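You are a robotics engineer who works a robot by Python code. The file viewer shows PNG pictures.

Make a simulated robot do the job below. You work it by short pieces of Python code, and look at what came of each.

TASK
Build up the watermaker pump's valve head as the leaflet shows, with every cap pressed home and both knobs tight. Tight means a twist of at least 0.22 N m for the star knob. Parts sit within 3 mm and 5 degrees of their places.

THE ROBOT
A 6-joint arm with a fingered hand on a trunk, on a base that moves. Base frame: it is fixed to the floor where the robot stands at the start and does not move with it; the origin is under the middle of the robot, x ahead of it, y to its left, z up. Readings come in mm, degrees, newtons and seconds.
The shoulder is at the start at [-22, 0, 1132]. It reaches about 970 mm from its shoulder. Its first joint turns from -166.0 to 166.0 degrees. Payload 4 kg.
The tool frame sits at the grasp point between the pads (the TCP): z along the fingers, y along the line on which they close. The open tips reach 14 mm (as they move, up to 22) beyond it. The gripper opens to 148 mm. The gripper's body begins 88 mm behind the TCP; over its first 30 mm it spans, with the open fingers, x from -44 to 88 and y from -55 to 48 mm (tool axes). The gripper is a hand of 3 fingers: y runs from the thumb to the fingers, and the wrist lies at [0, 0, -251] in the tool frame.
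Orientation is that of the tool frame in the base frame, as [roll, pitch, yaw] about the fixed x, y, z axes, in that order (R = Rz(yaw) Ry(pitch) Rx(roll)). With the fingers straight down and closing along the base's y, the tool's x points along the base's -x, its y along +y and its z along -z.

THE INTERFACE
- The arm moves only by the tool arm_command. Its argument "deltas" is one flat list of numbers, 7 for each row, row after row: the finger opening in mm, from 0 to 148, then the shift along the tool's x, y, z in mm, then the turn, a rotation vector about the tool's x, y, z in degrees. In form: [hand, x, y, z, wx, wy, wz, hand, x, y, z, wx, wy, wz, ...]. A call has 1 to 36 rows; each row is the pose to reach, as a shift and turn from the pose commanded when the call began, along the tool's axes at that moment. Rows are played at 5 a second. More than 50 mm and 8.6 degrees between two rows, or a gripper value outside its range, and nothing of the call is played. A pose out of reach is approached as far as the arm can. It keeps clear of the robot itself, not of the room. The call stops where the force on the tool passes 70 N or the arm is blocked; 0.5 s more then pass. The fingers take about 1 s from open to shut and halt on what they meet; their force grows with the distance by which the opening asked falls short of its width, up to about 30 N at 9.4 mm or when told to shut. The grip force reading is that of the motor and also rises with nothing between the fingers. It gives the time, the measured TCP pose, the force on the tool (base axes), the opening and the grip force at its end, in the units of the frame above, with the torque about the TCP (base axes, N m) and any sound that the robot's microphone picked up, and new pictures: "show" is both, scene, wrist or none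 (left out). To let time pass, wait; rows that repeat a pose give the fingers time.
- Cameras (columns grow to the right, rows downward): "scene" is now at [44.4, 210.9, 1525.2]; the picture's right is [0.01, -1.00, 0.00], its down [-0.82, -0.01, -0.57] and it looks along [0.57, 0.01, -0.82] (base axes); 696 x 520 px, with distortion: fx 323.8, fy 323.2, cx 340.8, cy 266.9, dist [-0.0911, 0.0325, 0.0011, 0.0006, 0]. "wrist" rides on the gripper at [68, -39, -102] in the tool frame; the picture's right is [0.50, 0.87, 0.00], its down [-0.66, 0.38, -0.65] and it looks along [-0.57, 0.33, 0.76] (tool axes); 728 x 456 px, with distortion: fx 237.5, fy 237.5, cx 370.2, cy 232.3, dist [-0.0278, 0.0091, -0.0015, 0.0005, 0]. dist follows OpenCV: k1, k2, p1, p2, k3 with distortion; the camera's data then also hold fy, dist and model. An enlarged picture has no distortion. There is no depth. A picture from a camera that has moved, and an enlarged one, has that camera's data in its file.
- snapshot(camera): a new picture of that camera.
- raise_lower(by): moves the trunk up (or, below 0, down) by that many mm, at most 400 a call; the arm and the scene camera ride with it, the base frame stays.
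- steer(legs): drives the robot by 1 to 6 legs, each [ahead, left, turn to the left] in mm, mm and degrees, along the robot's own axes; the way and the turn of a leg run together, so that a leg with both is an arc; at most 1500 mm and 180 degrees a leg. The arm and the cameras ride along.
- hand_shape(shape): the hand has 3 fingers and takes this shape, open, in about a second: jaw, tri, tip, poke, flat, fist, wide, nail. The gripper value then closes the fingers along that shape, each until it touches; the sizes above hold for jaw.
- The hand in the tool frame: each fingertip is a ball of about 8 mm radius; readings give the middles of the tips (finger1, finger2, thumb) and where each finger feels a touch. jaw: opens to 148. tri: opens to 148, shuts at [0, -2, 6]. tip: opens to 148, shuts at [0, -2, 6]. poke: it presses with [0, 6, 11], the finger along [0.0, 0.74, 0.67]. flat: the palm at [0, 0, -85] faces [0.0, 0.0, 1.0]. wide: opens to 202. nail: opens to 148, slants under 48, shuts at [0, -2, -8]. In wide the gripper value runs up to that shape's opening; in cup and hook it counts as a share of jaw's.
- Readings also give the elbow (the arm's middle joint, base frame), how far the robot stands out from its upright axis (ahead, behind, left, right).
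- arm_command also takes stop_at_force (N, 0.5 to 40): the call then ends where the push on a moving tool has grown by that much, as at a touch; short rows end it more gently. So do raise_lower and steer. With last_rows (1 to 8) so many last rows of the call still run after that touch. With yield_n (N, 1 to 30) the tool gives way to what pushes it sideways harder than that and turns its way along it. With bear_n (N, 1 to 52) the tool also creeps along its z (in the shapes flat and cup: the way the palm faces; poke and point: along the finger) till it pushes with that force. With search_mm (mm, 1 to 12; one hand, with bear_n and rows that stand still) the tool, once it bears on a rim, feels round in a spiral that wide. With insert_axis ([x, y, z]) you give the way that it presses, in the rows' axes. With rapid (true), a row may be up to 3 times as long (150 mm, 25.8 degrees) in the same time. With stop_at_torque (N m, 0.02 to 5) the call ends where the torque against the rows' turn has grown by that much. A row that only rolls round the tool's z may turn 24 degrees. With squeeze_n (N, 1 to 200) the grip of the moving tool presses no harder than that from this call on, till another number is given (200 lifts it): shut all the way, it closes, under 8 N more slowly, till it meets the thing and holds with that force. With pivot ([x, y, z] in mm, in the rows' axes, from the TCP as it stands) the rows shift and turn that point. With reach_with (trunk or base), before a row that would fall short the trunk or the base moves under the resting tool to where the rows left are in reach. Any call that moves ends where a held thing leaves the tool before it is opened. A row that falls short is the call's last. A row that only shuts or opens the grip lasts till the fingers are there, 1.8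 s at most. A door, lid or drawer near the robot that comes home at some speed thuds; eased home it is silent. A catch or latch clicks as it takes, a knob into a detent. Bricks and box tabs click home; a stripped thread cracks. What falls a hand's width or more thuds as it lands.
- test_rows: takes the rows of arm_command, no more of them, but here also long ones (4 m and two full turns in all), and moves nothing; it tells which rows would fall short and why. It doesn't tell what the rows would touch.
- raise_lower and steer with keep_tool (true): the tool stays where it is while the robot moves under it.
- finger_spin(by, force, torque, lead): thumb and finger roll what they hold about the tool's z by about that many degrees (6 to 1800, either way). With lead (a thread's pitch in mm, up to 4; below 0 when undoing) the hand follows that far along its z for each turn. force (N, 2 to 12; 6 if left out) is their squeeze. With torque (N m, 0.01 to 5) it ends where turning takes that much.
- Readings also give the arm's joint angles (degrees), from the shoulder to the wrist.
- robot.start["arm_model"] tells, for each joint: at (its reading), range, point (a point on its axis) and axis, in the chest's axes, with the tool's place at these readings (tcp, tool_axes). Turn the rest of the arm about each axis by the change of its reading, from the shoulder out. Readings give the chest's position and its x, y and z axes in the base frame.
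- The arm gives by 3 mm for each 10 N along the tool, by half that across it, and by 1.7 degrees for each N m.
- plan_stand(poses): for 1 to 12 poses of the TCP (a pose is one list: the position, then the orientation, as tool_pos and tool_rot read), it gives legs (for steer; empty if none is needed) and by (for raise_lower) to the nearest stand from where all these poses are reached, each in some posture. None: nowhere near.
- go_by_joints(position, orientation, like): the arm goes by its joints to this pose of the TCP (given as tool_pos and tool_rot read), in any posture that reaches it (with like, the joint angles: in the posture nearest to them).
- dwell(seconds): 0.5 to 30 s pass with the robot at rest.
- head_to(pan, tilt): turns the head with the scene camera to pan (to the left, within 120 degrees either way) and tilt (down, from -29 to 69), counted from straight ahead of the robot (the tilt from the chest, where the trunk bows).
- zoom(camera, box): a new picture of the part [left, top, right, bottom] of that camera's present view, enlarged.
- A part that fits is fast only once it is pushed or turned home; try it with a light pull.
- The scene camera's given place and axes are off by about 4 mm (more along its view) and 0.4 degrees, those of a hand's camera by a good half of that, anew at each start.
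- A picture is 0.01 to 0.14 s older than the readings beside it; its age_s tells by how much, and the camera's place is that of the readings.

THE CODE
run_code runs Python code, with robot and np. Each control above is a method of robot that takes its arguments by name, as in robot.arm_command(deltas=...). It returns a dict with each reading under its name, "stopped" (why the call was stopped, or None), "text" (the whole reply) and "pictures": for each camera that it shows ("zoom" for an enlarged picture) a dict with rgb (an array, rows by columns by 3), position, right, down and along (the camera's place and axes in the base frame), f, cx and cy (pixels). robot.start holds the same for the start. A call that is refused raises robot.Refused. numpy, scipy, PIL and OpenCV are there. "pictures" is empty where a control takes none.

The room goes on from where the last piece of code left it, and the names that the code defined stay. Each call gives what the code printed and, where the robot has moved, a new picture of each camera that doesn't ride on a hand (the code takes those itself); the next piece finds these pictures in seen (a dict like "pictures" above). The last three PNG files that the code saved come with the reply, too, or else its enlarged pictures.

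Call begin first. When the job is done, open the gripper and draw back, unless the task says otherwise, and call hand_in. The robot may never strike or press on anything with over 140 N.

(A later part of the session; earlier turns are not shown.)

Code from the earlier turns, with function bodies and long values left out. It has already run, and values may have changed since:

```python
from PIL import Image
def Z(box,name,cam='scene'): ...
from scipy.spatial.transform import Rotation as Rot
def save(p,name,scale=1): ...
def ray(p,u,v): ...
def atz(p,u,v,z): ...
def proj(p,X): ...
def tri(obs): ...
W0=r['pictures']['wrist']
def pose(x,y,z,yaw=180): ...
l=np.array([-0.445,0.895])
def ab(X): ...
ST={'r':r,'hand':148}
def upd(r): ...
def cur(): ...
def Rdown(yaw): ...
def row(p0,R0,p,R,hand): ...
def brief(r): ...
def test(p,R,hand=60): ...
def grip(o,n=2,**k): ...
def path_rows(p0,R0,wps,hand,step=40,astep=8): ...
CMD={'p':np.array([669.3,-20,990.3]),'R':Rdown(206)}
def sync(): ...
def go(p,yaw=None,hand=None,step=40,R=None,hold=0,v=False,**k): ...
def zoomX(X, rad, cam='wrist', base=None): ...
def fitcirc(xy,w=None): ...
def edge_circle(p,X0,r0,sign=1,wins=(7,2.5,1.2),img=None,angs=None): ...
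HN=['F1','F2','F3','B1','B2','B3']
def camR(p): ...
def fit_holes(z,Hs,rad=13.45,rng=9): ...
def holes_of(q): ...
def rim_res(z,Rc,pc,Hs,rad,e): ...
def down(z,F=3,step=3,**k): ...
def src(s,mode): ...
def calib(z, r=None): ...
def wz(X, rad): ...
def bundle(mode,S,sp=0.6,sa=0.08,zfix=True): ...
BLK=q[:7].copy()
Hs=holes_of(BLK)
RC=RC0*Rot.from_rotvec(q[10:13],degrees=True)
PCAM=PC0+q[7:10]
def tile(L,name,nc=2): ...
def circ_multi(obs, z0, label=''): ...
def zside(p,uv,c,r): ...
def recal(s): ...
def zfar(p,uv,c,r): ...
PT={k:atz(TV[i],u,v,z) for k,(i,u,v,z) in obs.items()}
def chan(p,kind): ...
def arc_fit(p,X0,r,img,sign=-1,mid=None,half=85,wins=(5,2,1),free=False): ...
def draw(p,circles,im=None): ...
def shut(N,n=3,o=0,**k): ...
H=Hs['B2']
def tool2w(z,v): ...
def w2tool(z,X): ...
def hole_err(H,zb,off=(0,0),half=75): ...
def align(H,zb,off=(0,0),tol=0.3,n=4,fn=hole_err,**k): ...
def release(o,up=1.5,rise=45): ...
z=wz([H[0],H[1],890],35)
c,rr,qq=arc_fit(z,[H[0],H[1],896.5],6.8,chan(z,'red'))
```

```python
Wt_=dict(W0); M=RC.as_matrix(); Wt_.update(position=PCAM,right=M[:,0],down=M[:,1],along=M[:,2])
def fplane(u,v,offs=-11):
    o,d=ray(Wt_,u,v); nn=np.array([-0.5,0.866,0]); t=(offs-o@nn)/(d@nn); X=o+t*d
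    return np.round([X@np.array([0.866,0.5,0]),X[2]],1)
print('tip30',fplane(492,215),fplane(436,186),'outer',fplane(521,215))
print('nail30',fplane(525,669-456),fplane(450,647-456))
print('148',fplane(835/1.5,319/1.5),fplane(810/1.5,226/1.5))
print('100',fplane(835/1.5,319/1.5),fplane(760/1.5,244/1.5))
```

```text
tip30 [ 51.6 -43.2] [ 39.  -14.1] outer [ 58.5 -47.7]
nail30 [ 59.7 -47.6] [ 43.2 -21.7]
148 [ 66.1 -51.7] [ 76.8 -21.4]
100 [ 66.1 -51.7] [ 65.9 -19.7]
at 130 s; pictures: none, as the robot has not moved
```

```python
GEO={'red':(12.6,859.3),'blu':(12.6,859.3),'cag':(12.6,853),'cap':(16,846.5),'kno':(18,845)}
done={'red3'}
def obstacles(skip):
    O=[]
    for k,v in PT.items():
        if k in done or k==skip: continue
        r_,zt=GEO[k[:3]]
        if k[:3] in('red','blu'): O.append((v[0],v[1],7,zt)); O.append((v[0],v[1],12.6,835))
        else: O.append((v[0],v[1],r_,zt))
    return O
def finger_pts(o):
    K=np.array([(o/2+8,6,9),(o/2+24,-14,11),(min(66,o/2+37),-45,13),(48,-90,15)])
    return np.vstack([K[i]+(K[i+1]-K[i])*s for i in range(3) for s in np.linspace(0,1,5)])
def clearance(p,yaw,o,O):
    best=1e9;F=finger_pts(o)
    for a in (yaw-30,yaw-150,yaw+90):
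        xy=np.array(p[:2])+np.outer(F[:,0],[np.cos(np.radians(a)),np.sin(np.radians(a))]); zz=p[2]-F[:,1]
        for (x,y,r_,zt) in O:
            dh=np.maximum(np.linalg.norm(xy-[x,y],axis=1)-r_,0); dv=np.maximum(zz-zt,0)
            best=min(best,(np.hypot(dh,dv)-F[:,2]).min())
        dh=np.maximum(376-xy@l,0); dv=np.maximum(zz-940,0); best=min(best,(np.hypot(dh,dv)-F[:,2]).min())
    a=np.radians(yaw+30); cxy=np.array(p[:2])+90*np.array([np.cos(a),np.sin(a)])
    best=min(best,np.hypot(max(376-cxy@l,0),max(p[2]+105-940,0))-28)
    return best
def best_yaw(name,ztcp,o,pref=160,lo=100,hi=220):
    O=obstacles(name);p=[*PT[name][:2],ztcp]
    c=[(min(clearance(p,y,o,O),14)-abs(y-pref)*0.01,y,clearance(p,y,o,O)) for y in range(lo,hi+1,5)]
    return max(c)[1:]
for k in PT:
    if k[:3] in('red','blu'): print(k,best_yaw(k,860,28))
    if k[:3]=='cag': print(k,best_yaw(k,852,38))
    if k[:3]=='cap': print(k,best_yaw(k,847,46))
ZT=990
def travel(X,yaw,hand=None):
    p=CMD['p'].copy()
    if p[2]<ZT-1: p[2]=ZT; go(p)
    return go([X[0],X[1],ZT],yaw,hand)
def pick_valve(name):
    kind='red' if name[0]=='r' else 'blue'
    yaw,cl=best_yaw(name,860,28); X=PT[name]
    travel(X,yaw,28); go([X[0],X[1],890],step=25,hold=3)
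    z=wz([X[0],X[1],848],30); c,rr,qq=arc_fit(z,[X[0],X[1],858],6.8,chan(z,kind)); print(name,yaw,'found',c,c-X,qq)
    assert qq>0.7
    go([c[0],c[1],874],step=8)
    r=down(860.5,F=4,step=4); assert not r['stopped']
    r=shut(8); brief(r); zg=np.mean([ST['r']['tool_pos'][2],CMD['p'][2]])
    r=go([c[0],c[1],900],step=10); assert 9<r['opening']<15 and not r['stopped']
    done.add(name)
    z2=wz(CMD['p']-[0,0,15],30)
    return draw(z,[(c,rr,(0,255,0))]),draw(z2,[(tool2w(z2,[0,0,zg-835.5]),12.4,(255,255,0))])
tile(pick_valve('red2'),'a')
```

```text
red3 (125, np.float64(14.346034957272114))
blue3 (160, np.float64(53.69869170287574))
cap6 (160, np.float64(20.973579386678253))
blue2 (160, np.float64(48.11918669310766))
cap4 (180, np.float64(16.005742351638606))
cap5 (170, np.float64(16.012787788067183))
cap2 (165, np.float64(14.259985481364343))
cap3 (170, np.float64(15.49528533685173))
cap1 (160, np.float64(14.887708396626323))
red2 (180, np.float64(12.545807381761438))
red1 (195, np.float64(15.480796771051473))
blue1 (150, np.float64(15.50684283795557))
cage4 (115, np.float64(14.243923324976759))
cage3 (185, np.float64(16.265081810355465))
cage2 (165, np.float64(11.014558075144855))
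cage1 (195, np.float64(16.21410143175598))
cage5 (195, np.float64(16.278401925163223))
cage6 (160, np.float64(46.95508351094759))
red2 180 found [591.97 536.85 858.  ] [-1.08 -0.58 -1.  ] 1.0
t=139.4 pos=[592.3, 537.3, 861.6] rot=[179.7, -0.2, 179.8] F=[-0.8, 0.1, 1.6] M=[-0.02, -0.03, -0.03] open=10.4 grip=5.6 stop=None {'mean force': [0.03, 0.24, 0.29], 'touch': [[6.1, 1.9, 6.7], [-5.2, 4.1, 7.5], [-0.4, -7.1, 7.9]], "joints allow a turn about the tool's z of": [220.0, -120.0]}
at 141 s; pictures: scene, a.png
```

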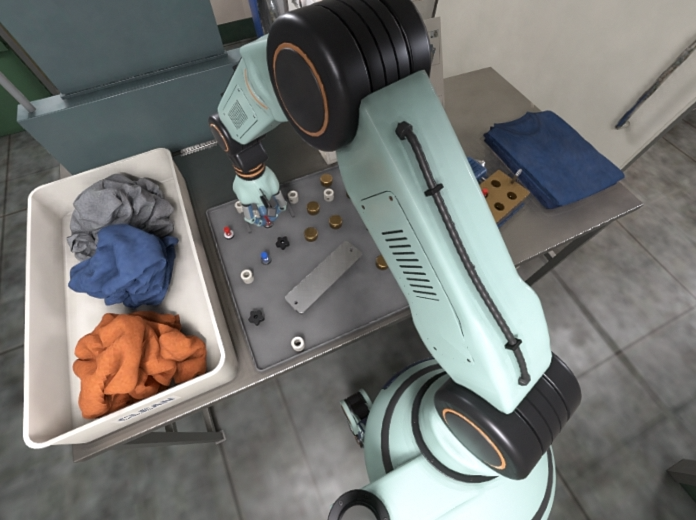

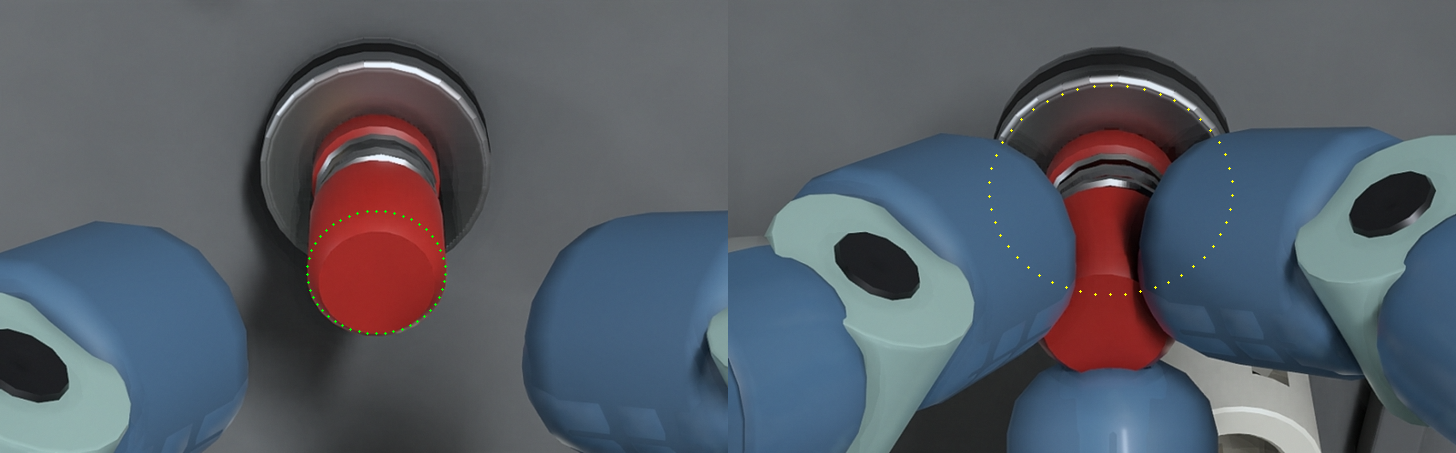

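```python
def align(H,zb,zh,off=(0,0),tol=0.45,n=3,fn=hole_err,**k):
    p=CMD['p'].copy(); p[2]=zh; go(p,step=6,hold=2)
    for i in range(n+1):
        e,qq,z,c=fn(H,zb,off,**k); print('  err',e,'q',round(qq,2),'z',z['tp'][2].round(1))
        if np.linalg.norm(e)<tol or i==n or qq<0.45: break
        p=CMD['p'].copy(); p[:2]+=e*(0.9 if i==0 else 0.7)
        go(p+[0,0,10]); go(p,step=5,hold=2)
    return e,qq,z,c
def place_valve(h,yaw,kind):
    H=Hs[h]; travel(H,yaw); r=go([H[0],H[1],940],step=20); assert 9<r['opening']<15
    e,qq,z,c=align(H,32,926)
    im1=draw(z,[(c,13.2,(0,255,0)),(tool2w(z,[0,0,24.5]),12.4,(255,255,0))])
    r=down(896,F=3,step=2,v=True)
    if r['tool_pos'][2]>902.5: return [im1,wz([H[0],H[1],890],30)]
    release(24)
    z=wz([H[0],H[1],890],35)
    c,rr,qq=arc_fit(z,[H[0],H[1],897.5],6.8,chan(z,kind));print('seated',c-H,qq)
    return [im1,draw(z,[(H,13.2,(0,255,0)),(c,rr,(255,255,0))])]
tile(place_valve('B3',128,'red'),'a')
```

```text
err [ 0.36 -0.57] q 0.97 z 926.1
  err [ 0.13 -0.41] q 0.97 z 926.5
t=152.4 pos=[725.4, -50.4, 902.4] rot=[180.0, 0.2, 128.3] F=[0.0, 0.1, 0.8] M=[-0.02, 0.04, 0.0] open=11.7 grip=6.4 stop=stopped in row 14: the force on the tool changed by as much as was asked; the commanded pose now lies on the row's line, as far along as the tool got {'touch': [[5.6, 2.7, 7.5], [-5.6, 3.4, 8.0], [-0.5, -7.2, 8.1]], "joints allow a turn about the tool's z of": [230.0, -100.0], 'stopped in row 14': "the force on the tool changed by as much as was asked; the commanded pose now lies on the row's line, as far along as the tool got"}
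t=154.3 pos=[726.0, -51.0, 903.6] rot=[180.0, 0.2, 128.3] F=[-0.3, 0.6, 0.4] M=[0.03, 0.01, -0.02] open=24.4 grip=0.2 stop=None {'mean force': [0.02, 0.01, 0.19], "joints allow a turn about the tool's z of": [230.0, -110.0]}
seated [-0.8   0.55 13.58] 1.0
at 156 s; pictures: scene, a.png
```

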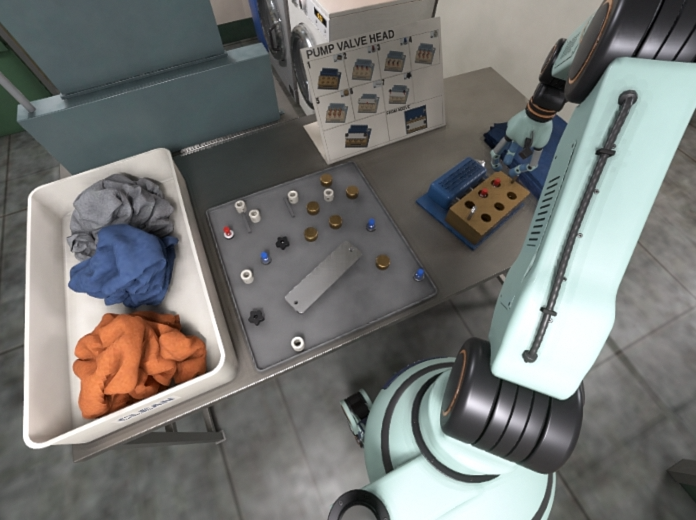

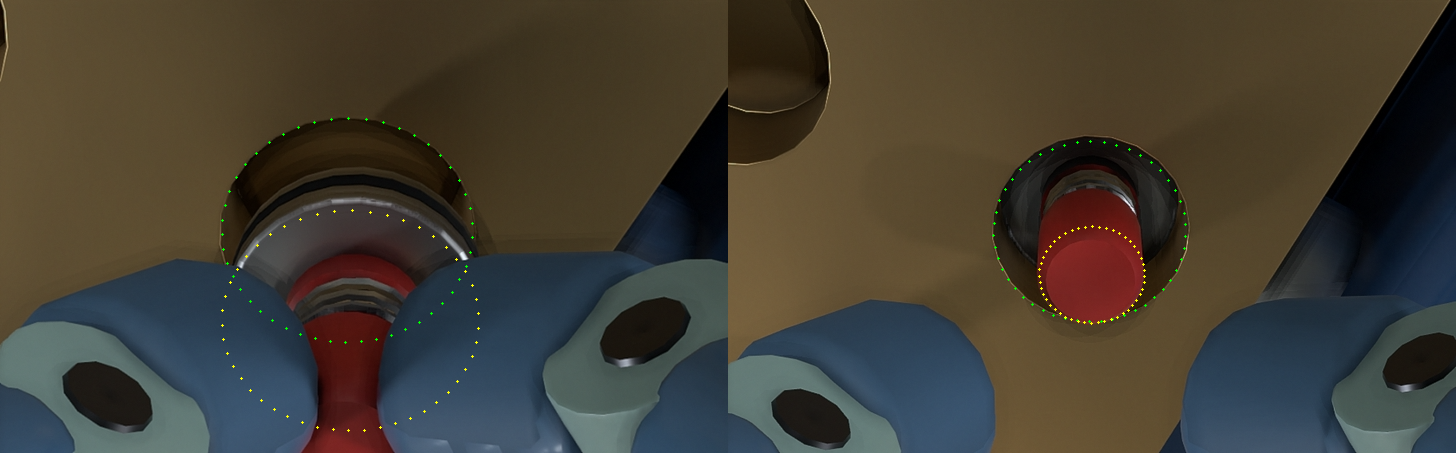

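```python
def pick_valve(name):
    kind='red' if name[0]=='r' else 'blue'
    yaw,cl=best_yaw(name,860,28); X=PT[name]
    travel(X,yaw,28); go([X[0],X[1],890],step=25,hold=3)
    z=wz([X[0],X[1],848],30); c,rr,qq=arc_fit(z,[X[0],X[1],858],6.8,chan(z,kind)); print(name,yaw,'found',c,c-X,qq)
    assert qq>0.7
    go([c[0],c[1],874],step=8)
    r=down(858.5,F=4,step=4); assert not r['stopped']
    r=shut(8,n=4); brief(r); zg=np.mean([ST['r']['tool_pos'][2],CMD['p'][2]])
    r=go([c[0],c[1],900],step=10); assert 9<r['opening']<15 and not r['stopped']
    done.add(name)
    z2=wz(CMD['p']-[0,0,15],30)
    return [draw(z,[(c,rr,(0,255,0))]),draw(z2,[(tool2w(z2,[0,0,24.5]),12.4,(255,255,0))])]
I=pick_valve('red1'); I+=place_valve('B1',136,'red'); tile(I,'a')
```

```text
red1 195 found [580.62 641.77 858.  ] [-1.61  1.7  -1.  ] 0.9302325581395349
t=166.2 pos=[584.5, 642.9, 860.9] rot=[179.8, -0.2, -165.3] F=[-0.3, -0.3, -0.3] M=[-0.01, -0.01, 0.0] open=10.3 grip=5.8 stop=None {'mean force': [0.03, 0.05, -0.02], 'touch': [[6.0, 4.5, 5.5], [-5.8, 5.5, 6.2], [-0.3, -5.3, 5.7]], "joints allow a turn about the tool's z of": [220.0, -110.0]}
  err [-0.63  0.72] q 0.95 z 926.0
  err [ 0.27 -0.39] q 0.95 z 926.2
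  err [ 0.14 -0.33] q 0.92 z 926.3
t=180.8 pos=[651.9, 32.2, 902.3] rot=[179.9, -0.3, 135.5] F=[-0.7, 0.1, 1.1] M=[0.02, 0.0, -0.01] open=9.4 grip=7.8 stop=stopped in row 15: the force on the tool changed by as much as was asked; the commanded pose now lies on the row's line, as far along as the tool got {'touch': [[6.1, 5.0, 7.1], [-6.2, 5.4, 8.6], [-1.3, -5.1, 5.9]], "joints allow a turn about the tool's z of": [240.0, -100.0], 'stopped in row 15': "the force on the tool changed by as much as was asked; the commanded pose now lies on the row's line, as far along as the tool got"}
t=182.8 pos=[651.3, 32.7, 904.2] rot=[179.9, -0.3, 135.5] F=[0.6, -0.4, 0.6] M=[-0.05, 0.0, 0.02] open=23.8 grip=0.1 stop=None {'mean force': [0.05, -0.11, -0.29], "joints allow a turn about the tool's z of": [240.0, -100.0]}
seated [ 0.38  0.06 13.58] 0.6976744186046512
at 184 s; pictures: scene, a.png
```

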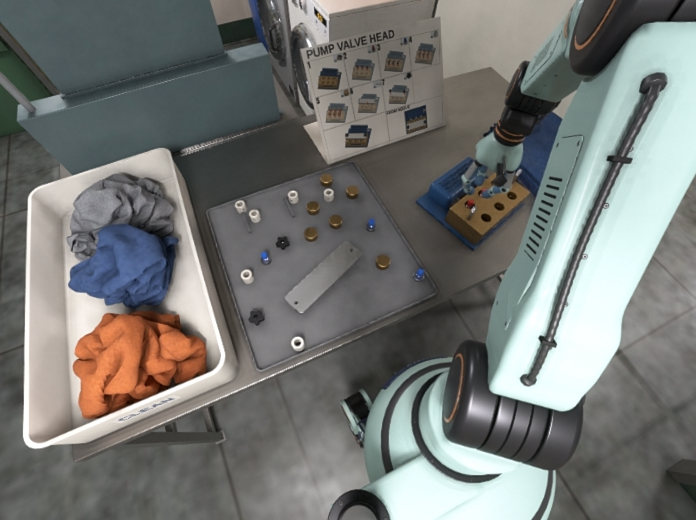

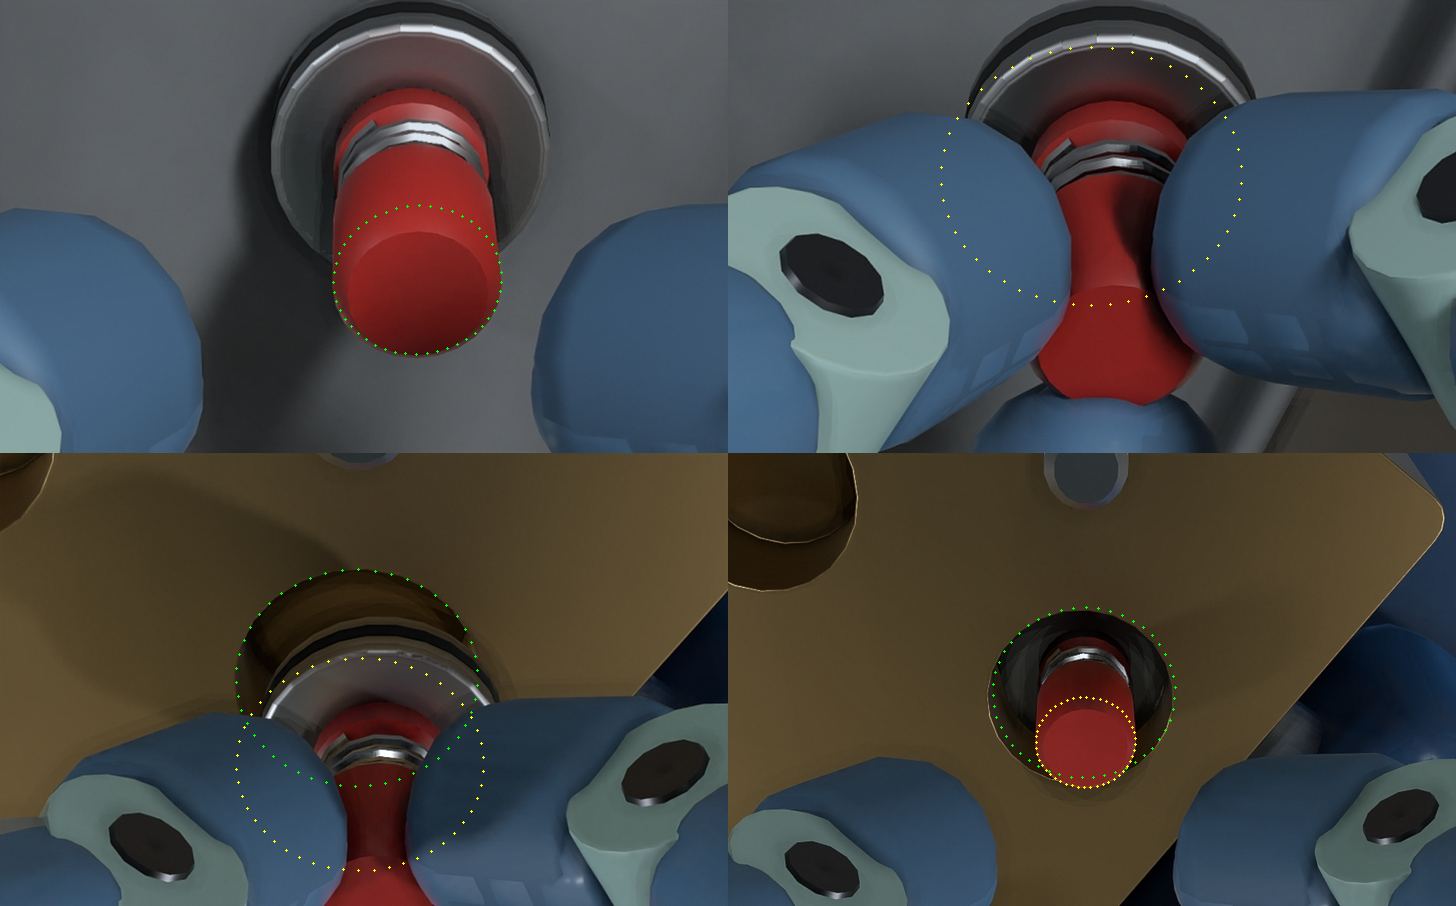

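```python
def blend(kp,kr):
    p,R=cur(); CMD['p']=CMD['p']+kp*(p-CMD['p'])
    CMD['R']=CMD['R']*Rot.from_rotvec((CMD['R'].inv()*R).as_rotvec()*kr)
def go(p,yaw=None,hand=None,step=40,R=None,hold=0,v=False,free=True,**k):
    if hand is None: hand=ST['hand']
    ST['hand']=hand; p=np.array(p,float)
    if R is None:
        if yaw is None: yaw=ST['yaw']
        ST['yaw']=yaw; R=Rdown(yaw)
    while True:
        p0,R0=CMD['p'],CMD['R']
        rows=path_rows(p0,R0,[(p,R)],hand,step)
        last=len(rows)+hold<=36
        rows=rows+[rows[-1]]*hold if last else rows[:30]
        r=upd(robot.arm_command(deltas=[x for q in rows for x in q],**k))
        q=rows[-1]; dv=R0.apply(q[1:4]); D=np.linalg.norm(dv)
        if r['stopped']:
            m=cur()[0]
            if D>1e-6 and np.linalg.norm(q[4:7])<2:
                u=dv/D; CMD['p']=p0+u*((m-p0)@u)
            else: sync()
            break
        CMD['p']=p0+dv; CMD['R']=R0*Rot.from_rotvec(q[4:7],degrees=True)
        if free and hold>=2 and 'bear_n' not in k and 'touch_' not in k:
            blend(0.7 if D>150 else (0.35 if D>40 else 0.0),0.25 if D>40 else 0.0)
        if last: break
    if v or r['stopped']: brief(r)
    return r
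def brief(r):
    s=f"t={r['time_s']} pos={r['tool_pos']} rot={r['tool_rot']} F={r.get('mean force',r['ft_force'])} M={r['moment']} open={r['opening']} grip={r['grip_force']} stop={r['stopped'] and r['stopped'][:70]}"
    known={'stopped','text','time_s','tool_pos','tool_rot','ft_force','moment','opening','grip_force','shape','fingertips','joint angles','elbow','trunk travel left (down, up)','robot x, y, heading','stands out','chest position','chest axes','head pan, tilt','pictures','mean force'}
    ex={k:v for k,v in r.items() if k not in known and not k.startswith(('joints allow','stopped in'))}
    print(s,ex if ex else '')
def travel(X,yaw,hand=None):
    p=CMD['p'].copy()
    if p[2]<ZT-3: p[2]=ZT; go(p,hold=2)
    return go([X[0],X[1],ZT],yaw,hand,hold=3)
def pick_valve(name):
    kind='red' if name[0]=='r' else 'blue'
    yaw,cl=best_yaw(name,860,28); X=PT[name]
    travel(X,yaw,28); go([X[0],X[1],890],step=25,hold=3)
    z=wz([X[0],X[1],848],30); c,rr,qq=arc_fit(z,[X[0],X[1],858],6.8,chan(z,kind)); print(name,yaw,'found',c,c-X,qq,'est-cmd',z['tp']-CMD['p'])
    assert qq>0.7
    CMD['p']=z['tp'].copy()
    go([c[0],c[1],874],step=8)
    r=down(859,F=4,step=4); assert not r['stopped']
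    r=shut(8,n=4); brief(r)
    r=go([c[0],c[1],900],step=10); assert 9<r['opening']<15 and not r['stopped']
    done.add(name)
    z2=wz(CMD['p']-[0,0,15],30)
    return [draw(z,[(c,rr,(0,255,0))]),draw(z2,[(tool2w(z2,[0,0,24.5]),12.4,(255,255,0))])]
I=pick_valve('blue2'); I+=place_valve('F3',195,'blue'); tile(I,'a')
```

```text
blue2 160 found [612.66 279.66 858.  ] [-0.91 -0.22 -1.  ] 1.0 est-cmd [-0.22 -0.92 -0.49]
t=192.2 pos=[613.6, 279.8, 859.9] rot=[-179.9, -0.1, 160.3] F=[-0.07, -0.13, 0.23] M=[0.02, -0.02, 0.03] open=9.6 grip=7.6 stop=None {'touch': [[6.2, 3.4, 6.3], [-6.4, 4.0, 5.6], [-0.3, -6.9, 7.0]]}
  err [-1.33 -0.27] q 1.0 z 926.4
  err [-1.72 -0.27] q 1.0 z 926.5
  err [-0.17 -0.85] q 1.0 z 926.5
  err [ 0.08 -0.28] q 1.0 z 926.3
t=207.8 pos=[685.1, -88.1, 898.5] rot=[-179.8, -0.2, -165.0] F=[0.0, -0.6, 1.2] M=[0.01, 0.01, 0.01] open=10.5 grip=6.4 stop=stopped in row 15: the force on the tool changed by as much as was ask {'touch': [[5.4, 3.0, 6.5], [-6.3, 3.8, 4.8], [0.2, -6.1, 5.3]]}
t=209.6 pos=[686.0, -86.0, 899.2] rot=[-179.8, -0.2, -165.0] F=[0.11, -0.02, -0.02] M=[-0.01, 0.0, -0.01] open=23.9 grip=0.0 stop=None 
seated [-0.7  -0.99 13.58] 1.0
at 211 s; pictures: scene, a.png
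```

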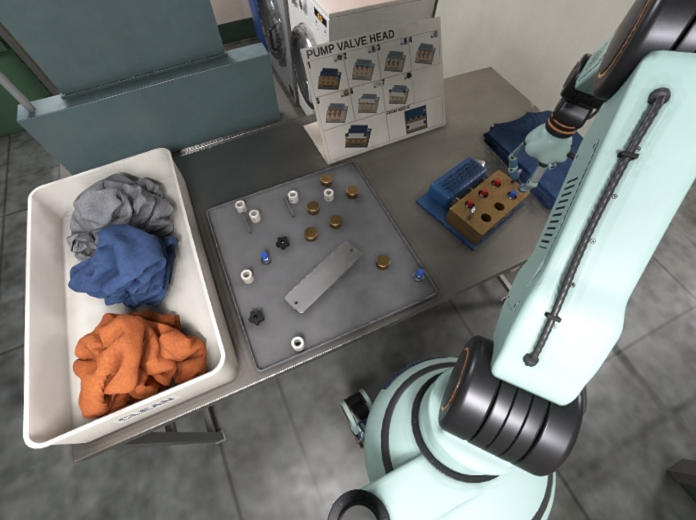

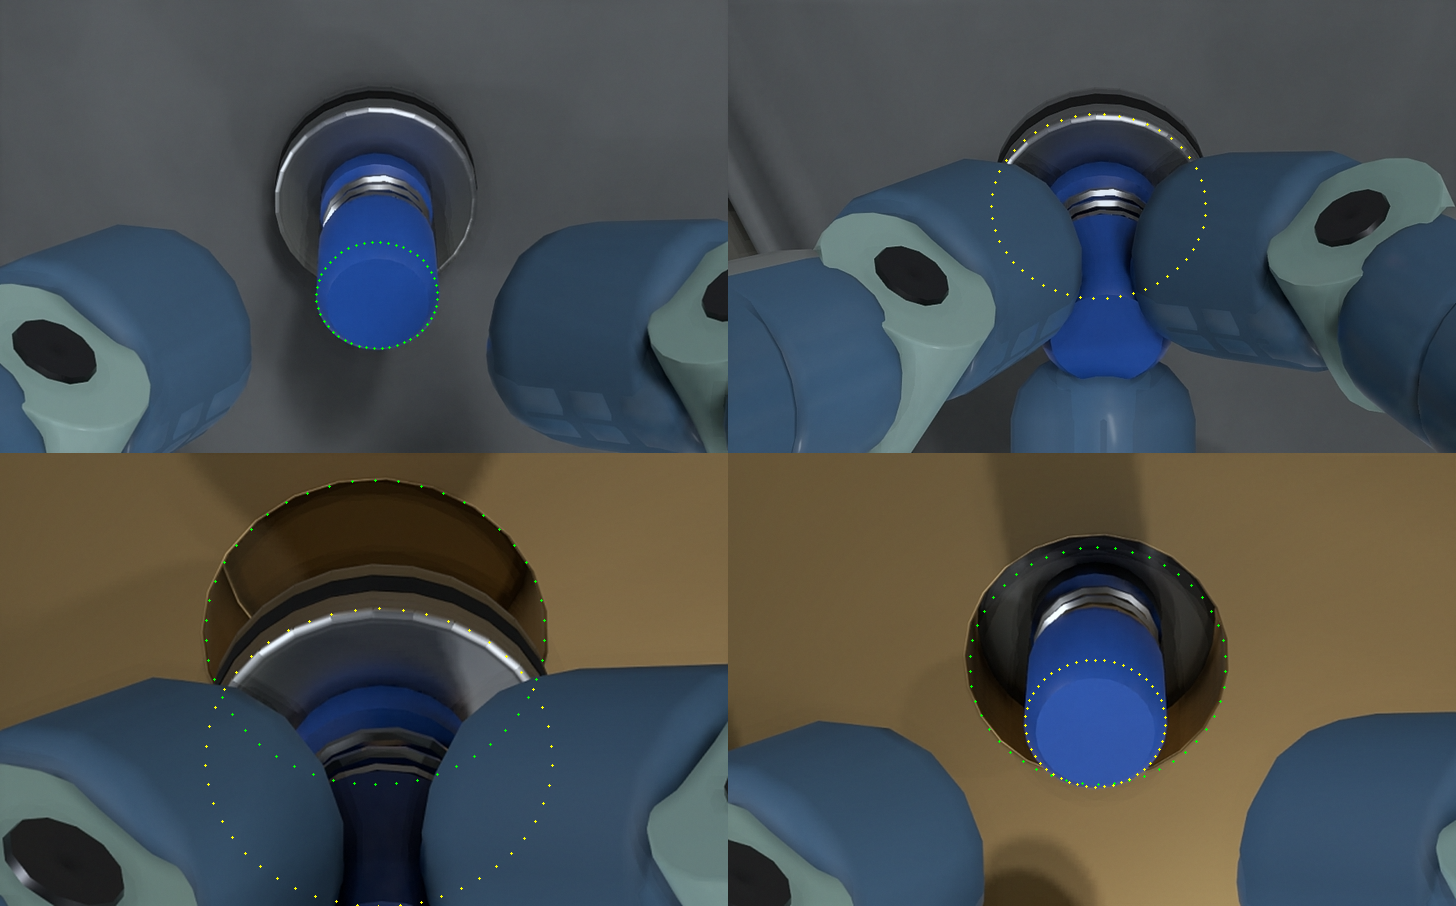

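```python
I=pick_valve('blue3'); I+=place_valve('F2',190,'blue'); tile(I,'a')
assert ST['hand']>20
I=pick_valve('blue1'); I+=place_valve('F1',187,'blue'); tile(I,'b')
```

```text
blue3 160 found [471.86 169.99 858.  ] [-1.66 -0.14 -1.  ] 1.0 est-cmd [-0.13 -1.43 -0.35]
t=219.4 pos=[471.9, 170.8, 859.8] rot=[-179.9, 0.0, 160.1] F=[-0.02, -0.18, -0.08] M=[0.0, 0.01, 0.0] open=9.9 grip=5.5 stop=None {'touch': [[4.3, 4.2, 5.9], [-7.7, 4.0, 6.6], [-1.0, -5.5, 6.4]]}
  err [-3.17  0.43] q 1.0 z 927.2
  err [ 0.04 -0.16] q 1.0 z 926.9
t=231.5 pos=[648.0, -42.1, 899.6] rot=[179.9, 0.1, -169.8] F=[-1.3, -0.2, 0.9] M=[-0.04, 0.01, 0.02] open=9.0 grip=7.6 stop=stopped in row 15: the force on the tool changed by as much as was ask {'touch': [[4.0, 3.7, 6.6], [-7.9, 2.8, 4.8], [-2.0, -7.0, 6.3]]}
t=233.5 pos=[647.5, -44.4, 901.1] rot=[179.9, 0.2, -169.8] F=[-0.01, -0.02, -0.17] M=[0.0, -0.03, 0.02] open=24.1 grip=0.1 stop=None 
seated [-0.6   0.66 13.58] 1.0
blue1 150 found [510.53 539.82 858.  ] [ 0.74  0.56 -1.  ] 1.0 est-cmd [-0.89 -1.06  0.01]
t=244.4 pos=[511.8, 539.6, 860.2] rot=[-179.9, 0.0, 150.2] F=[-0.04, -0.05, 0.16] M=[-0.02, -0.02, -0.02] open=8.3 grip=6.0 stop=None {'touch': [[6.6, 4.3, 5.2], [-6.6, 3.0, 5.5], [0.6, -7.7, 5.6]]}
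Traceback (most recent call last):
  File "code41", line 4, in <module>
    I=pick_valve('blue1'); I+=place_valve('F1',187,'blue'); tile(I,'b')
  File "code40", line 49, in pick_valve
    r=go([c[0],c[1],900],step=10); assert 9<r['opening']<15 and not r['stopped']
                                          ^^^^^^^^^^^^^^^^^^^^^^^^^^^^^^^^^^^^^^
AssertionError
at 246 s; pictures: scene, a.png
```

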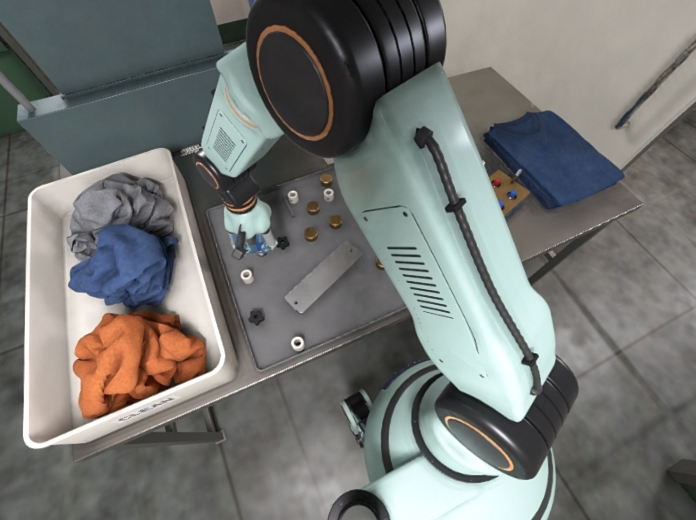

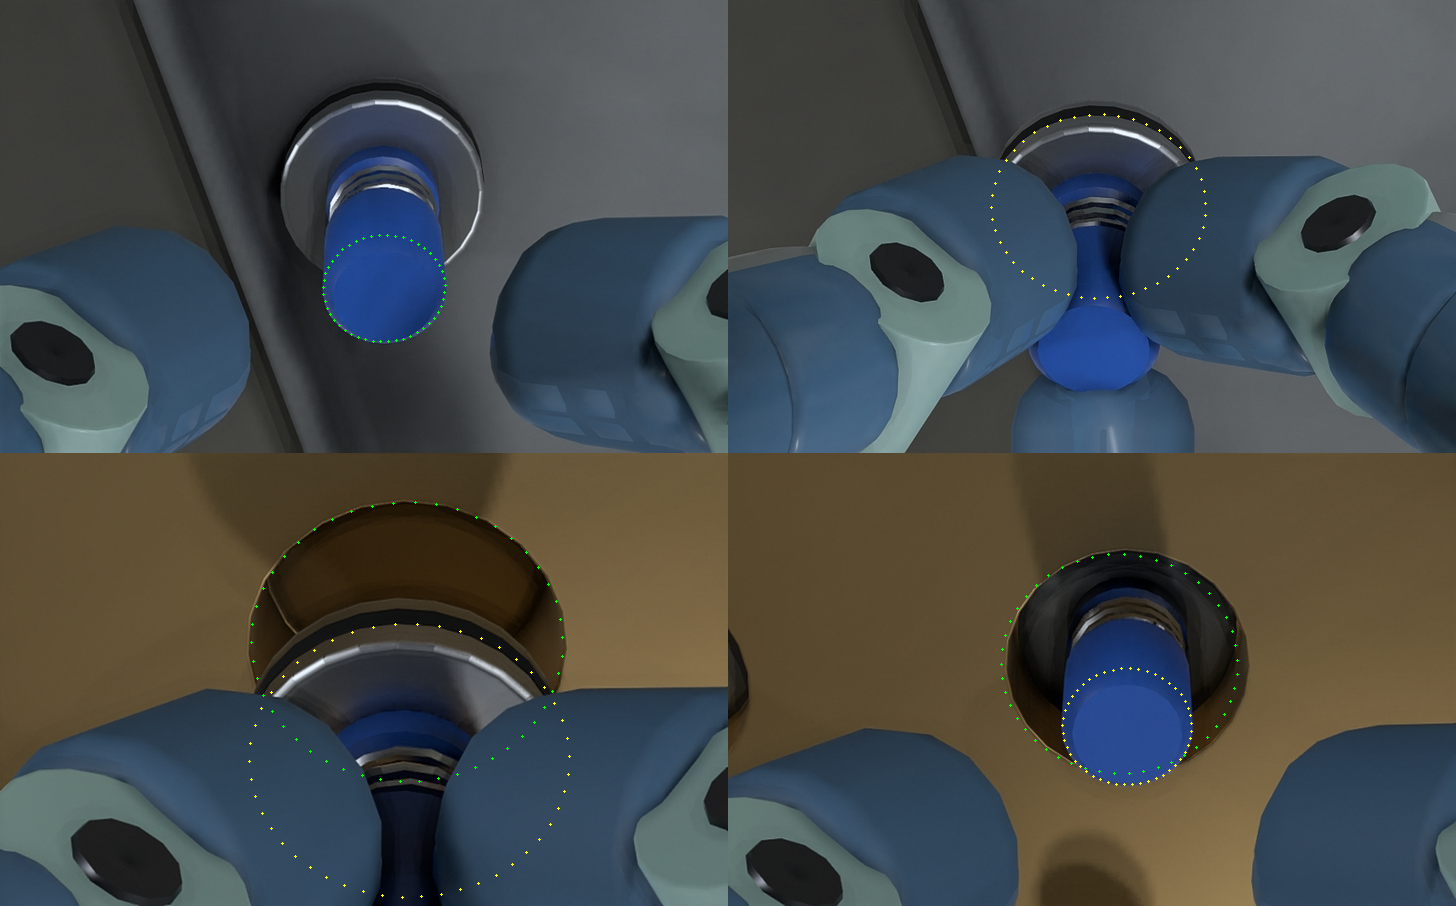

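```python
brief(ST['r']); done.add('blue1')
z2=wz(CMD['p']-[0,0,15],30); Image.fromarray(draw(z2,[(tool2w(z2,[0,0,24.5]),12.4,(255,255,0))])).save('a.png')
```

```text
t=245.7 pos=[512.5, 540.7, 899.6] rot=[-179.9, 0.0, 150.3] F=[0.6, 0.2, -0.4] M=[-0.02, 0.02, 0.02] open=8.6 grip=5.4 stop=None {'touch': [[6.4, 4.1, 6.1], [-5.8, 3.4, 5.6], [-0.4, -6.9, 6.0]]}
at 246 s; pictures: a.png
```

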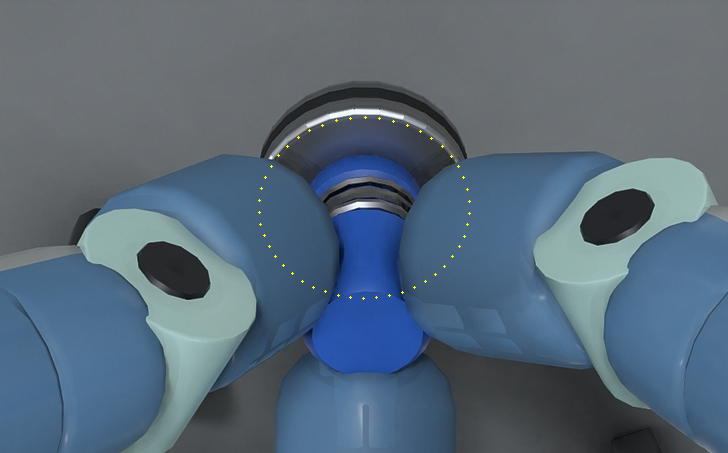

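```python
def place_valve(h,yaw,kind):
    H=Hs[h]; travel(H,yaw); r=go([H[0],H[1],940],step=20); assert 7<r['opening']<15
    e,qq,z,c=align(H,32,926)
    im1=draw(z,[(c,13.2,(0,255,0)),(tool2w(z,[0,0,24.5]),12.4,(255,255,0))])
    r=down(896,F=3,step=2,v=True)
    if r['tool_pos'][2]>903.5: return [im1,wz([H[0],H[1],890],30)]
    release(24)
    z=wz([H[0],H[1],890],35)
    c,rr,qq=arc_fit(z,[H[0],H[1],897.5],6.8,chan(z,kind));print('seated',c-H,qq)
    return [im1,draw(z,[(H,13.2,(0,255,0)),(c,rr,(255,255,0))])]
I=place_valve('F1',187,'blue')
if ST['hand']>20:
    travel(BLK[:2]+[-20,-20],190,148); r=go([BLK[0]-20,BLK[1]-20,965],hold=3)
    zA=wz([*BLK[:2],890],75); I.append(zA)
    r=go([BLK[0]+35,BLK[1]+35,975],hold=3)
    zB=wz([*BLK[:2],890],75); I.append(zB)
    for k in HN:
        kind='red' if k[0]=='B' else 'blue'
        ca=arc_fit(zA,[*Hs[k][:2],897.5],6.8,chan(zA,kind)); cb=arc_fit(zB,[*Hs[k][:2],897.5],6.8,chan(zB,kind))
        X,e=tri([(zA,*proj(zA,ca[0])[0]),(zB,*proj(zB,cb[0])[0])]); print(k,X-Hs[k],round(ca[2],2),round(cb[2],2))
tile(I,'a')
```

```text
err [ 1.02 -0.96] q 1.0 z 926.8
  err [-0.82  0.5 ] q 1.0 z 925.9
  err [-0.31 -0.07] q 1.0 z 926.8
t=259.3 pos=[611.5, -1.7, 898.7] rot=[-179.8, 0.2, -173.4] F=[-0.3, -0.2, 0.5] M=[-0.03, -0.04, 0.01] open=8.8 grip=7.0 stop=stopped in row 15: the force on the tool changed by as much as was ask {'touch': [[5.9, 2.4, 5.7], [-6.2, 2.7, 6.3], [1.2, -7.6, 6.7]]}
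t=261.2 pos=[612.3, -0.3, 899.9] rot=[-179.8, 0.2, -173.3] F=[-0.05, 0.01, -0.31] M=[0.0, 0.01, 0.03] open=23.5 grip=0.0 stop=None 
seated [-1.84 -0.04 13.58] 1.0
F1 [-0.37  0.41 11.86] 1.0 0.81
F2 [ 1.    0.17 11.38] 1.0 0.93
F3 [ 0.59 -0.27 12.16] 1.0 0.91
B1 [ 0.79  0.95 11.74] 1.0 0.81
B2 [ 0.95 -0.71 12.03] 0.95 0.63
B3 [ 0.92 -0.35 11.85] 1.0 0.81
at 267 s; pictures: scene, a.png
```

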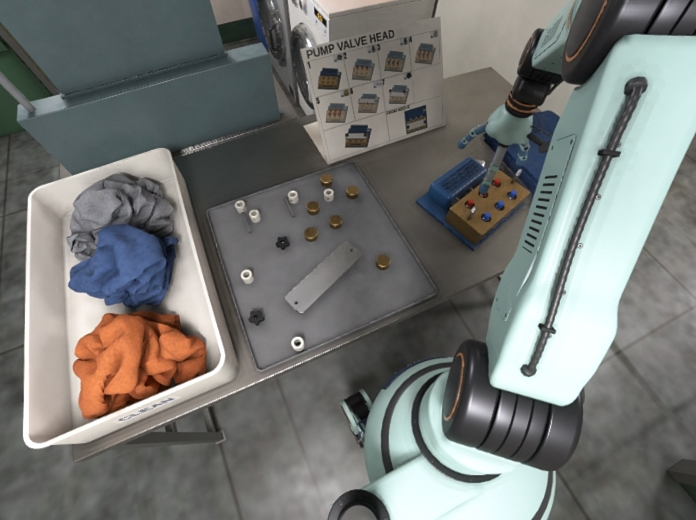

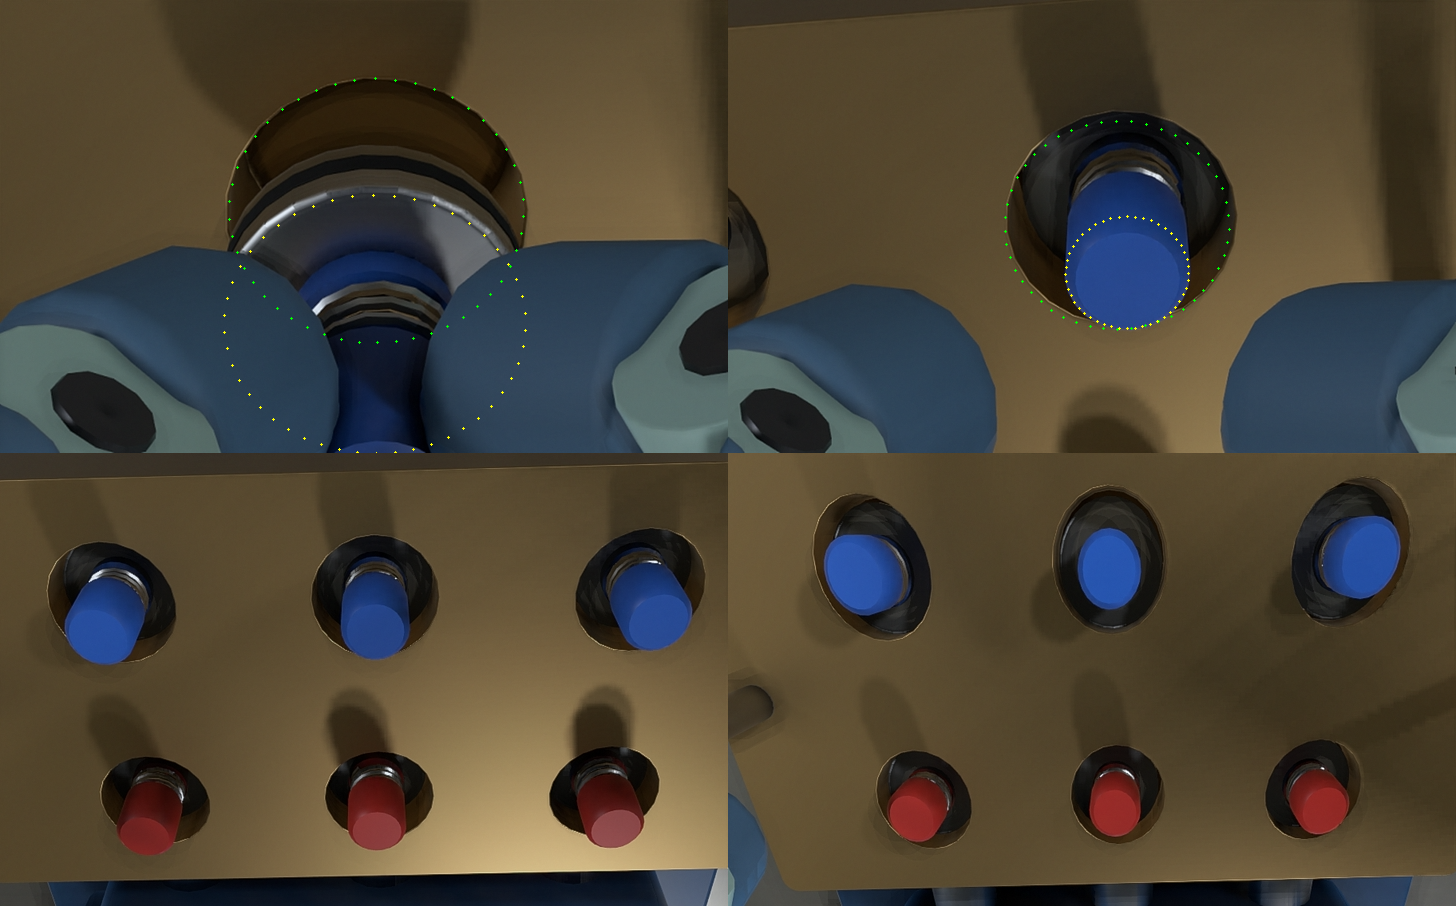

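```python
X=PT['cage6']; travel(X,160,100)
r=go([X[0]+50,X[1]-10,905],160,hold=3,step=25); Ca=wz([X[0],X[1],842],28)
r=go([X[0]-25,X[1]+5,890],160,hold=3,step=25); Cb=wz([X[0],X[1],842],34)
L1=robot.zoom(camera='scene',box=[395,25,445,65])['pictures']['zoom']
Sc=zoomX([X[0]+100,X[1]+100,840],60,cam='scene')
tile([Ca,Cb,L1],'a')
```

```text
at 274 s; pictures: scene, a.png
```

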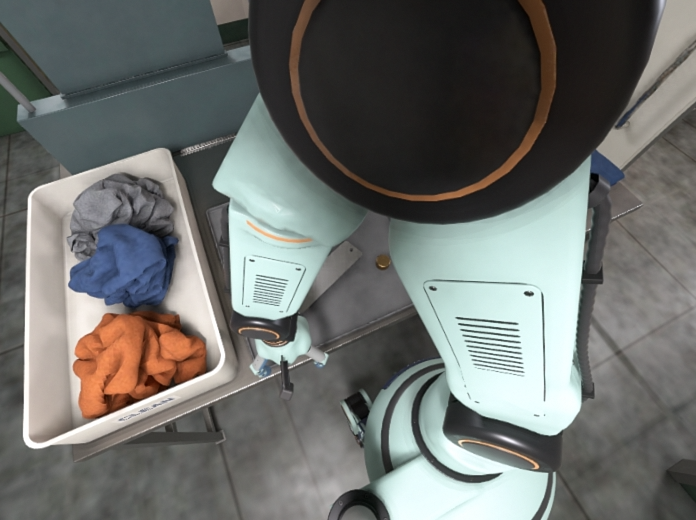

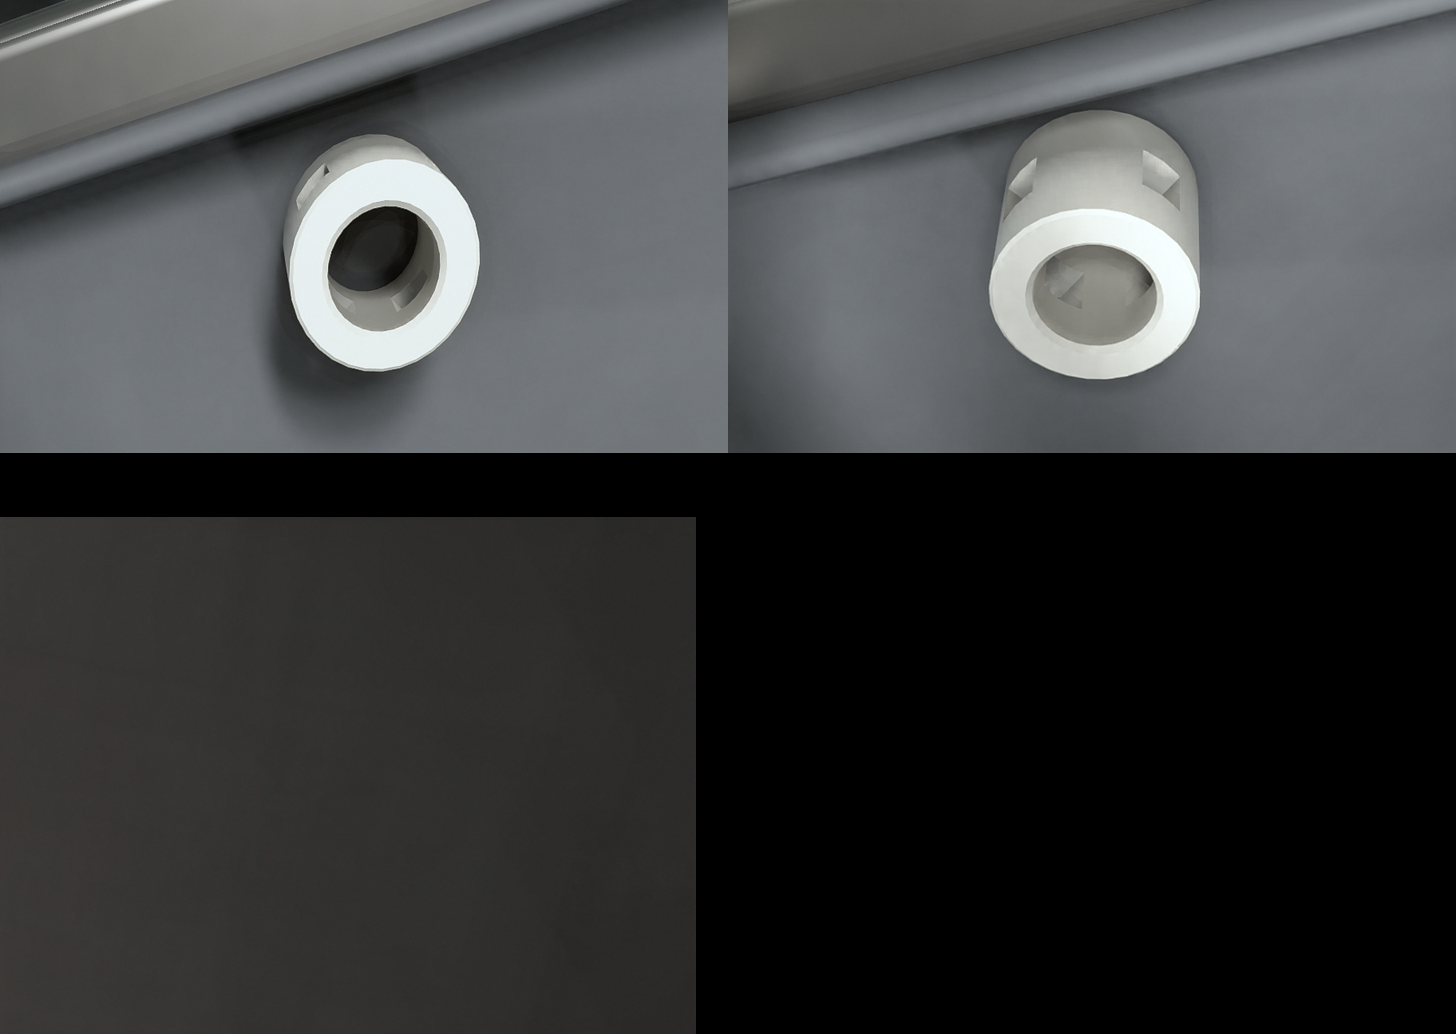

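```python
co=circ_multi([(Ca,[(290,280),(392,159),(480,250),(375,371)]),(Cb,[(262,292),(367,209),(472,295),(370,379)])],853,'cage outer')
ci=circ_multi([(Ca,[(328,270),(390,207),(440,262),(380,331)]),(Cb,[(305,293),(367,244),(429,295),(368,345)])],853,'cage inner')
print('bottom',zside(Cb,(375,110),co,co[3]),'window',zside(Cb,(414,150),co,co[3]),zside(Cb,(414,185),co,co[3]))
print(arc_fit(Ca,co[:3],co[3],chan(Ca,'g'),free=True),arc_fit(Cb,co[:3],co[3],chan(Cb,'g'),free=True))
```

```text
cage outer [303.32 443.21 851.06  12.58] res 0.11
cage inner [303.44 443.2  850.5    7.45] res 0.12
bottom 828.3106814478882 window 835.9498331735174 843.8173863466757
(array([303.3 , 443.14, 851.06]), np.float64(12.61737699500948), 1.0) (array([303.24, 442.97, 851.06]), np.float64(12.606780103395533), 1.0)
at 274 s; pictures: none, as the robot has not moved
```

```python
GEO['cag']=(12.6,851)
HELD={}
def in_hand(zb,r,kind,half=48,sign=-1):
    z=wz(CMD['p']-[0,0,zb*0.55],32)
    B=tool2w(z,[0,0,zb]); d=z['position'][:2]-B[:2]; mid=np.degrees(np.arctan2(d[1],d[0]))
    c,rr,qq=arc_fit(z,B,r,chan(z,kind),sign=sign,mid=mid,half=half,wins=(3,1.5,0.8))
    off=w2tool(z,c)[:2]; print('  in hand',off,'q',round(qq,2))
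    return off,qq,draw(z,[(c,r,(0,255,0))])
def pick_cage(name,yaw=None):
    if yaw is None: yaw,cl=best_yaw(name,853,38)
    X=PT[name]
    if np.linalg.norm(CMD['p'][:2]-X[:2])>40: travel(X,yaw,38)
    go([X[0],X[1],886],yaw,38,step=25,hold=3)
    z=wz([X[0],X[1],842],32); c,rr,qq=arc_fit(z,[X[0],X[1],851],12.6,chan(z,'g'),half=75); print(name,yaw,'found',c,c-X,qq,'est-cmd',z['tp']-CMD['p'])
    im=draw(z,[(c,rr,(0,255,0))])
    if qq<0.6: tile([im],'fail'); raise RuntimeError('no fit')
    CMD['p']=z['tp'].copy()
    go([c[0],c[1],868],step=8)
    r=down(852.3,F=4,step=4); assert not r['stopped']
    r=shut(8,n=4); brief(r); zg=0.5*(r['tool_pos'][2]+CMD['p'][2]+0.6)
    r=go([c[0],c[1],900],step=10,hold=1); done.add(name); assert 18<r['opening']<27 and not r['stopped']
    HELD['zb']=zg-828.2
    HELD['off'],qq,im2=in_hand(HELD['zb'],12.6,'g')
    return [im,im2]
I=pick_cage('cage6',160); print(HELD); tile(I,'a')
```

```text
cage6 160 found [303.12 443.14 851.  ] [-0.39 -0.1  -2.  ] 1.0 est-cmd [-0.51 -0.52  0.71]
t=279.6 pos=[302.8, 444.2, 852.0] rot=[179.7, -0.1, 160.0] F=[0.16, -0.03, -0.18] M=[0.01, -0.01, 0.02] open=19.0 grip=5.6 stop=None {'touch': [[12.2, 7.2, 5.6], [-11.8, 8.3, 6.7], [-1.6, -10.9, 6.2]]}
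  in hand [0.02 1.85] q 1.0
{'zb': np.float64(24.249999999999886), 'off': array([0.02, 1.85])}
at 281 s; pictures: scene, a.png
```

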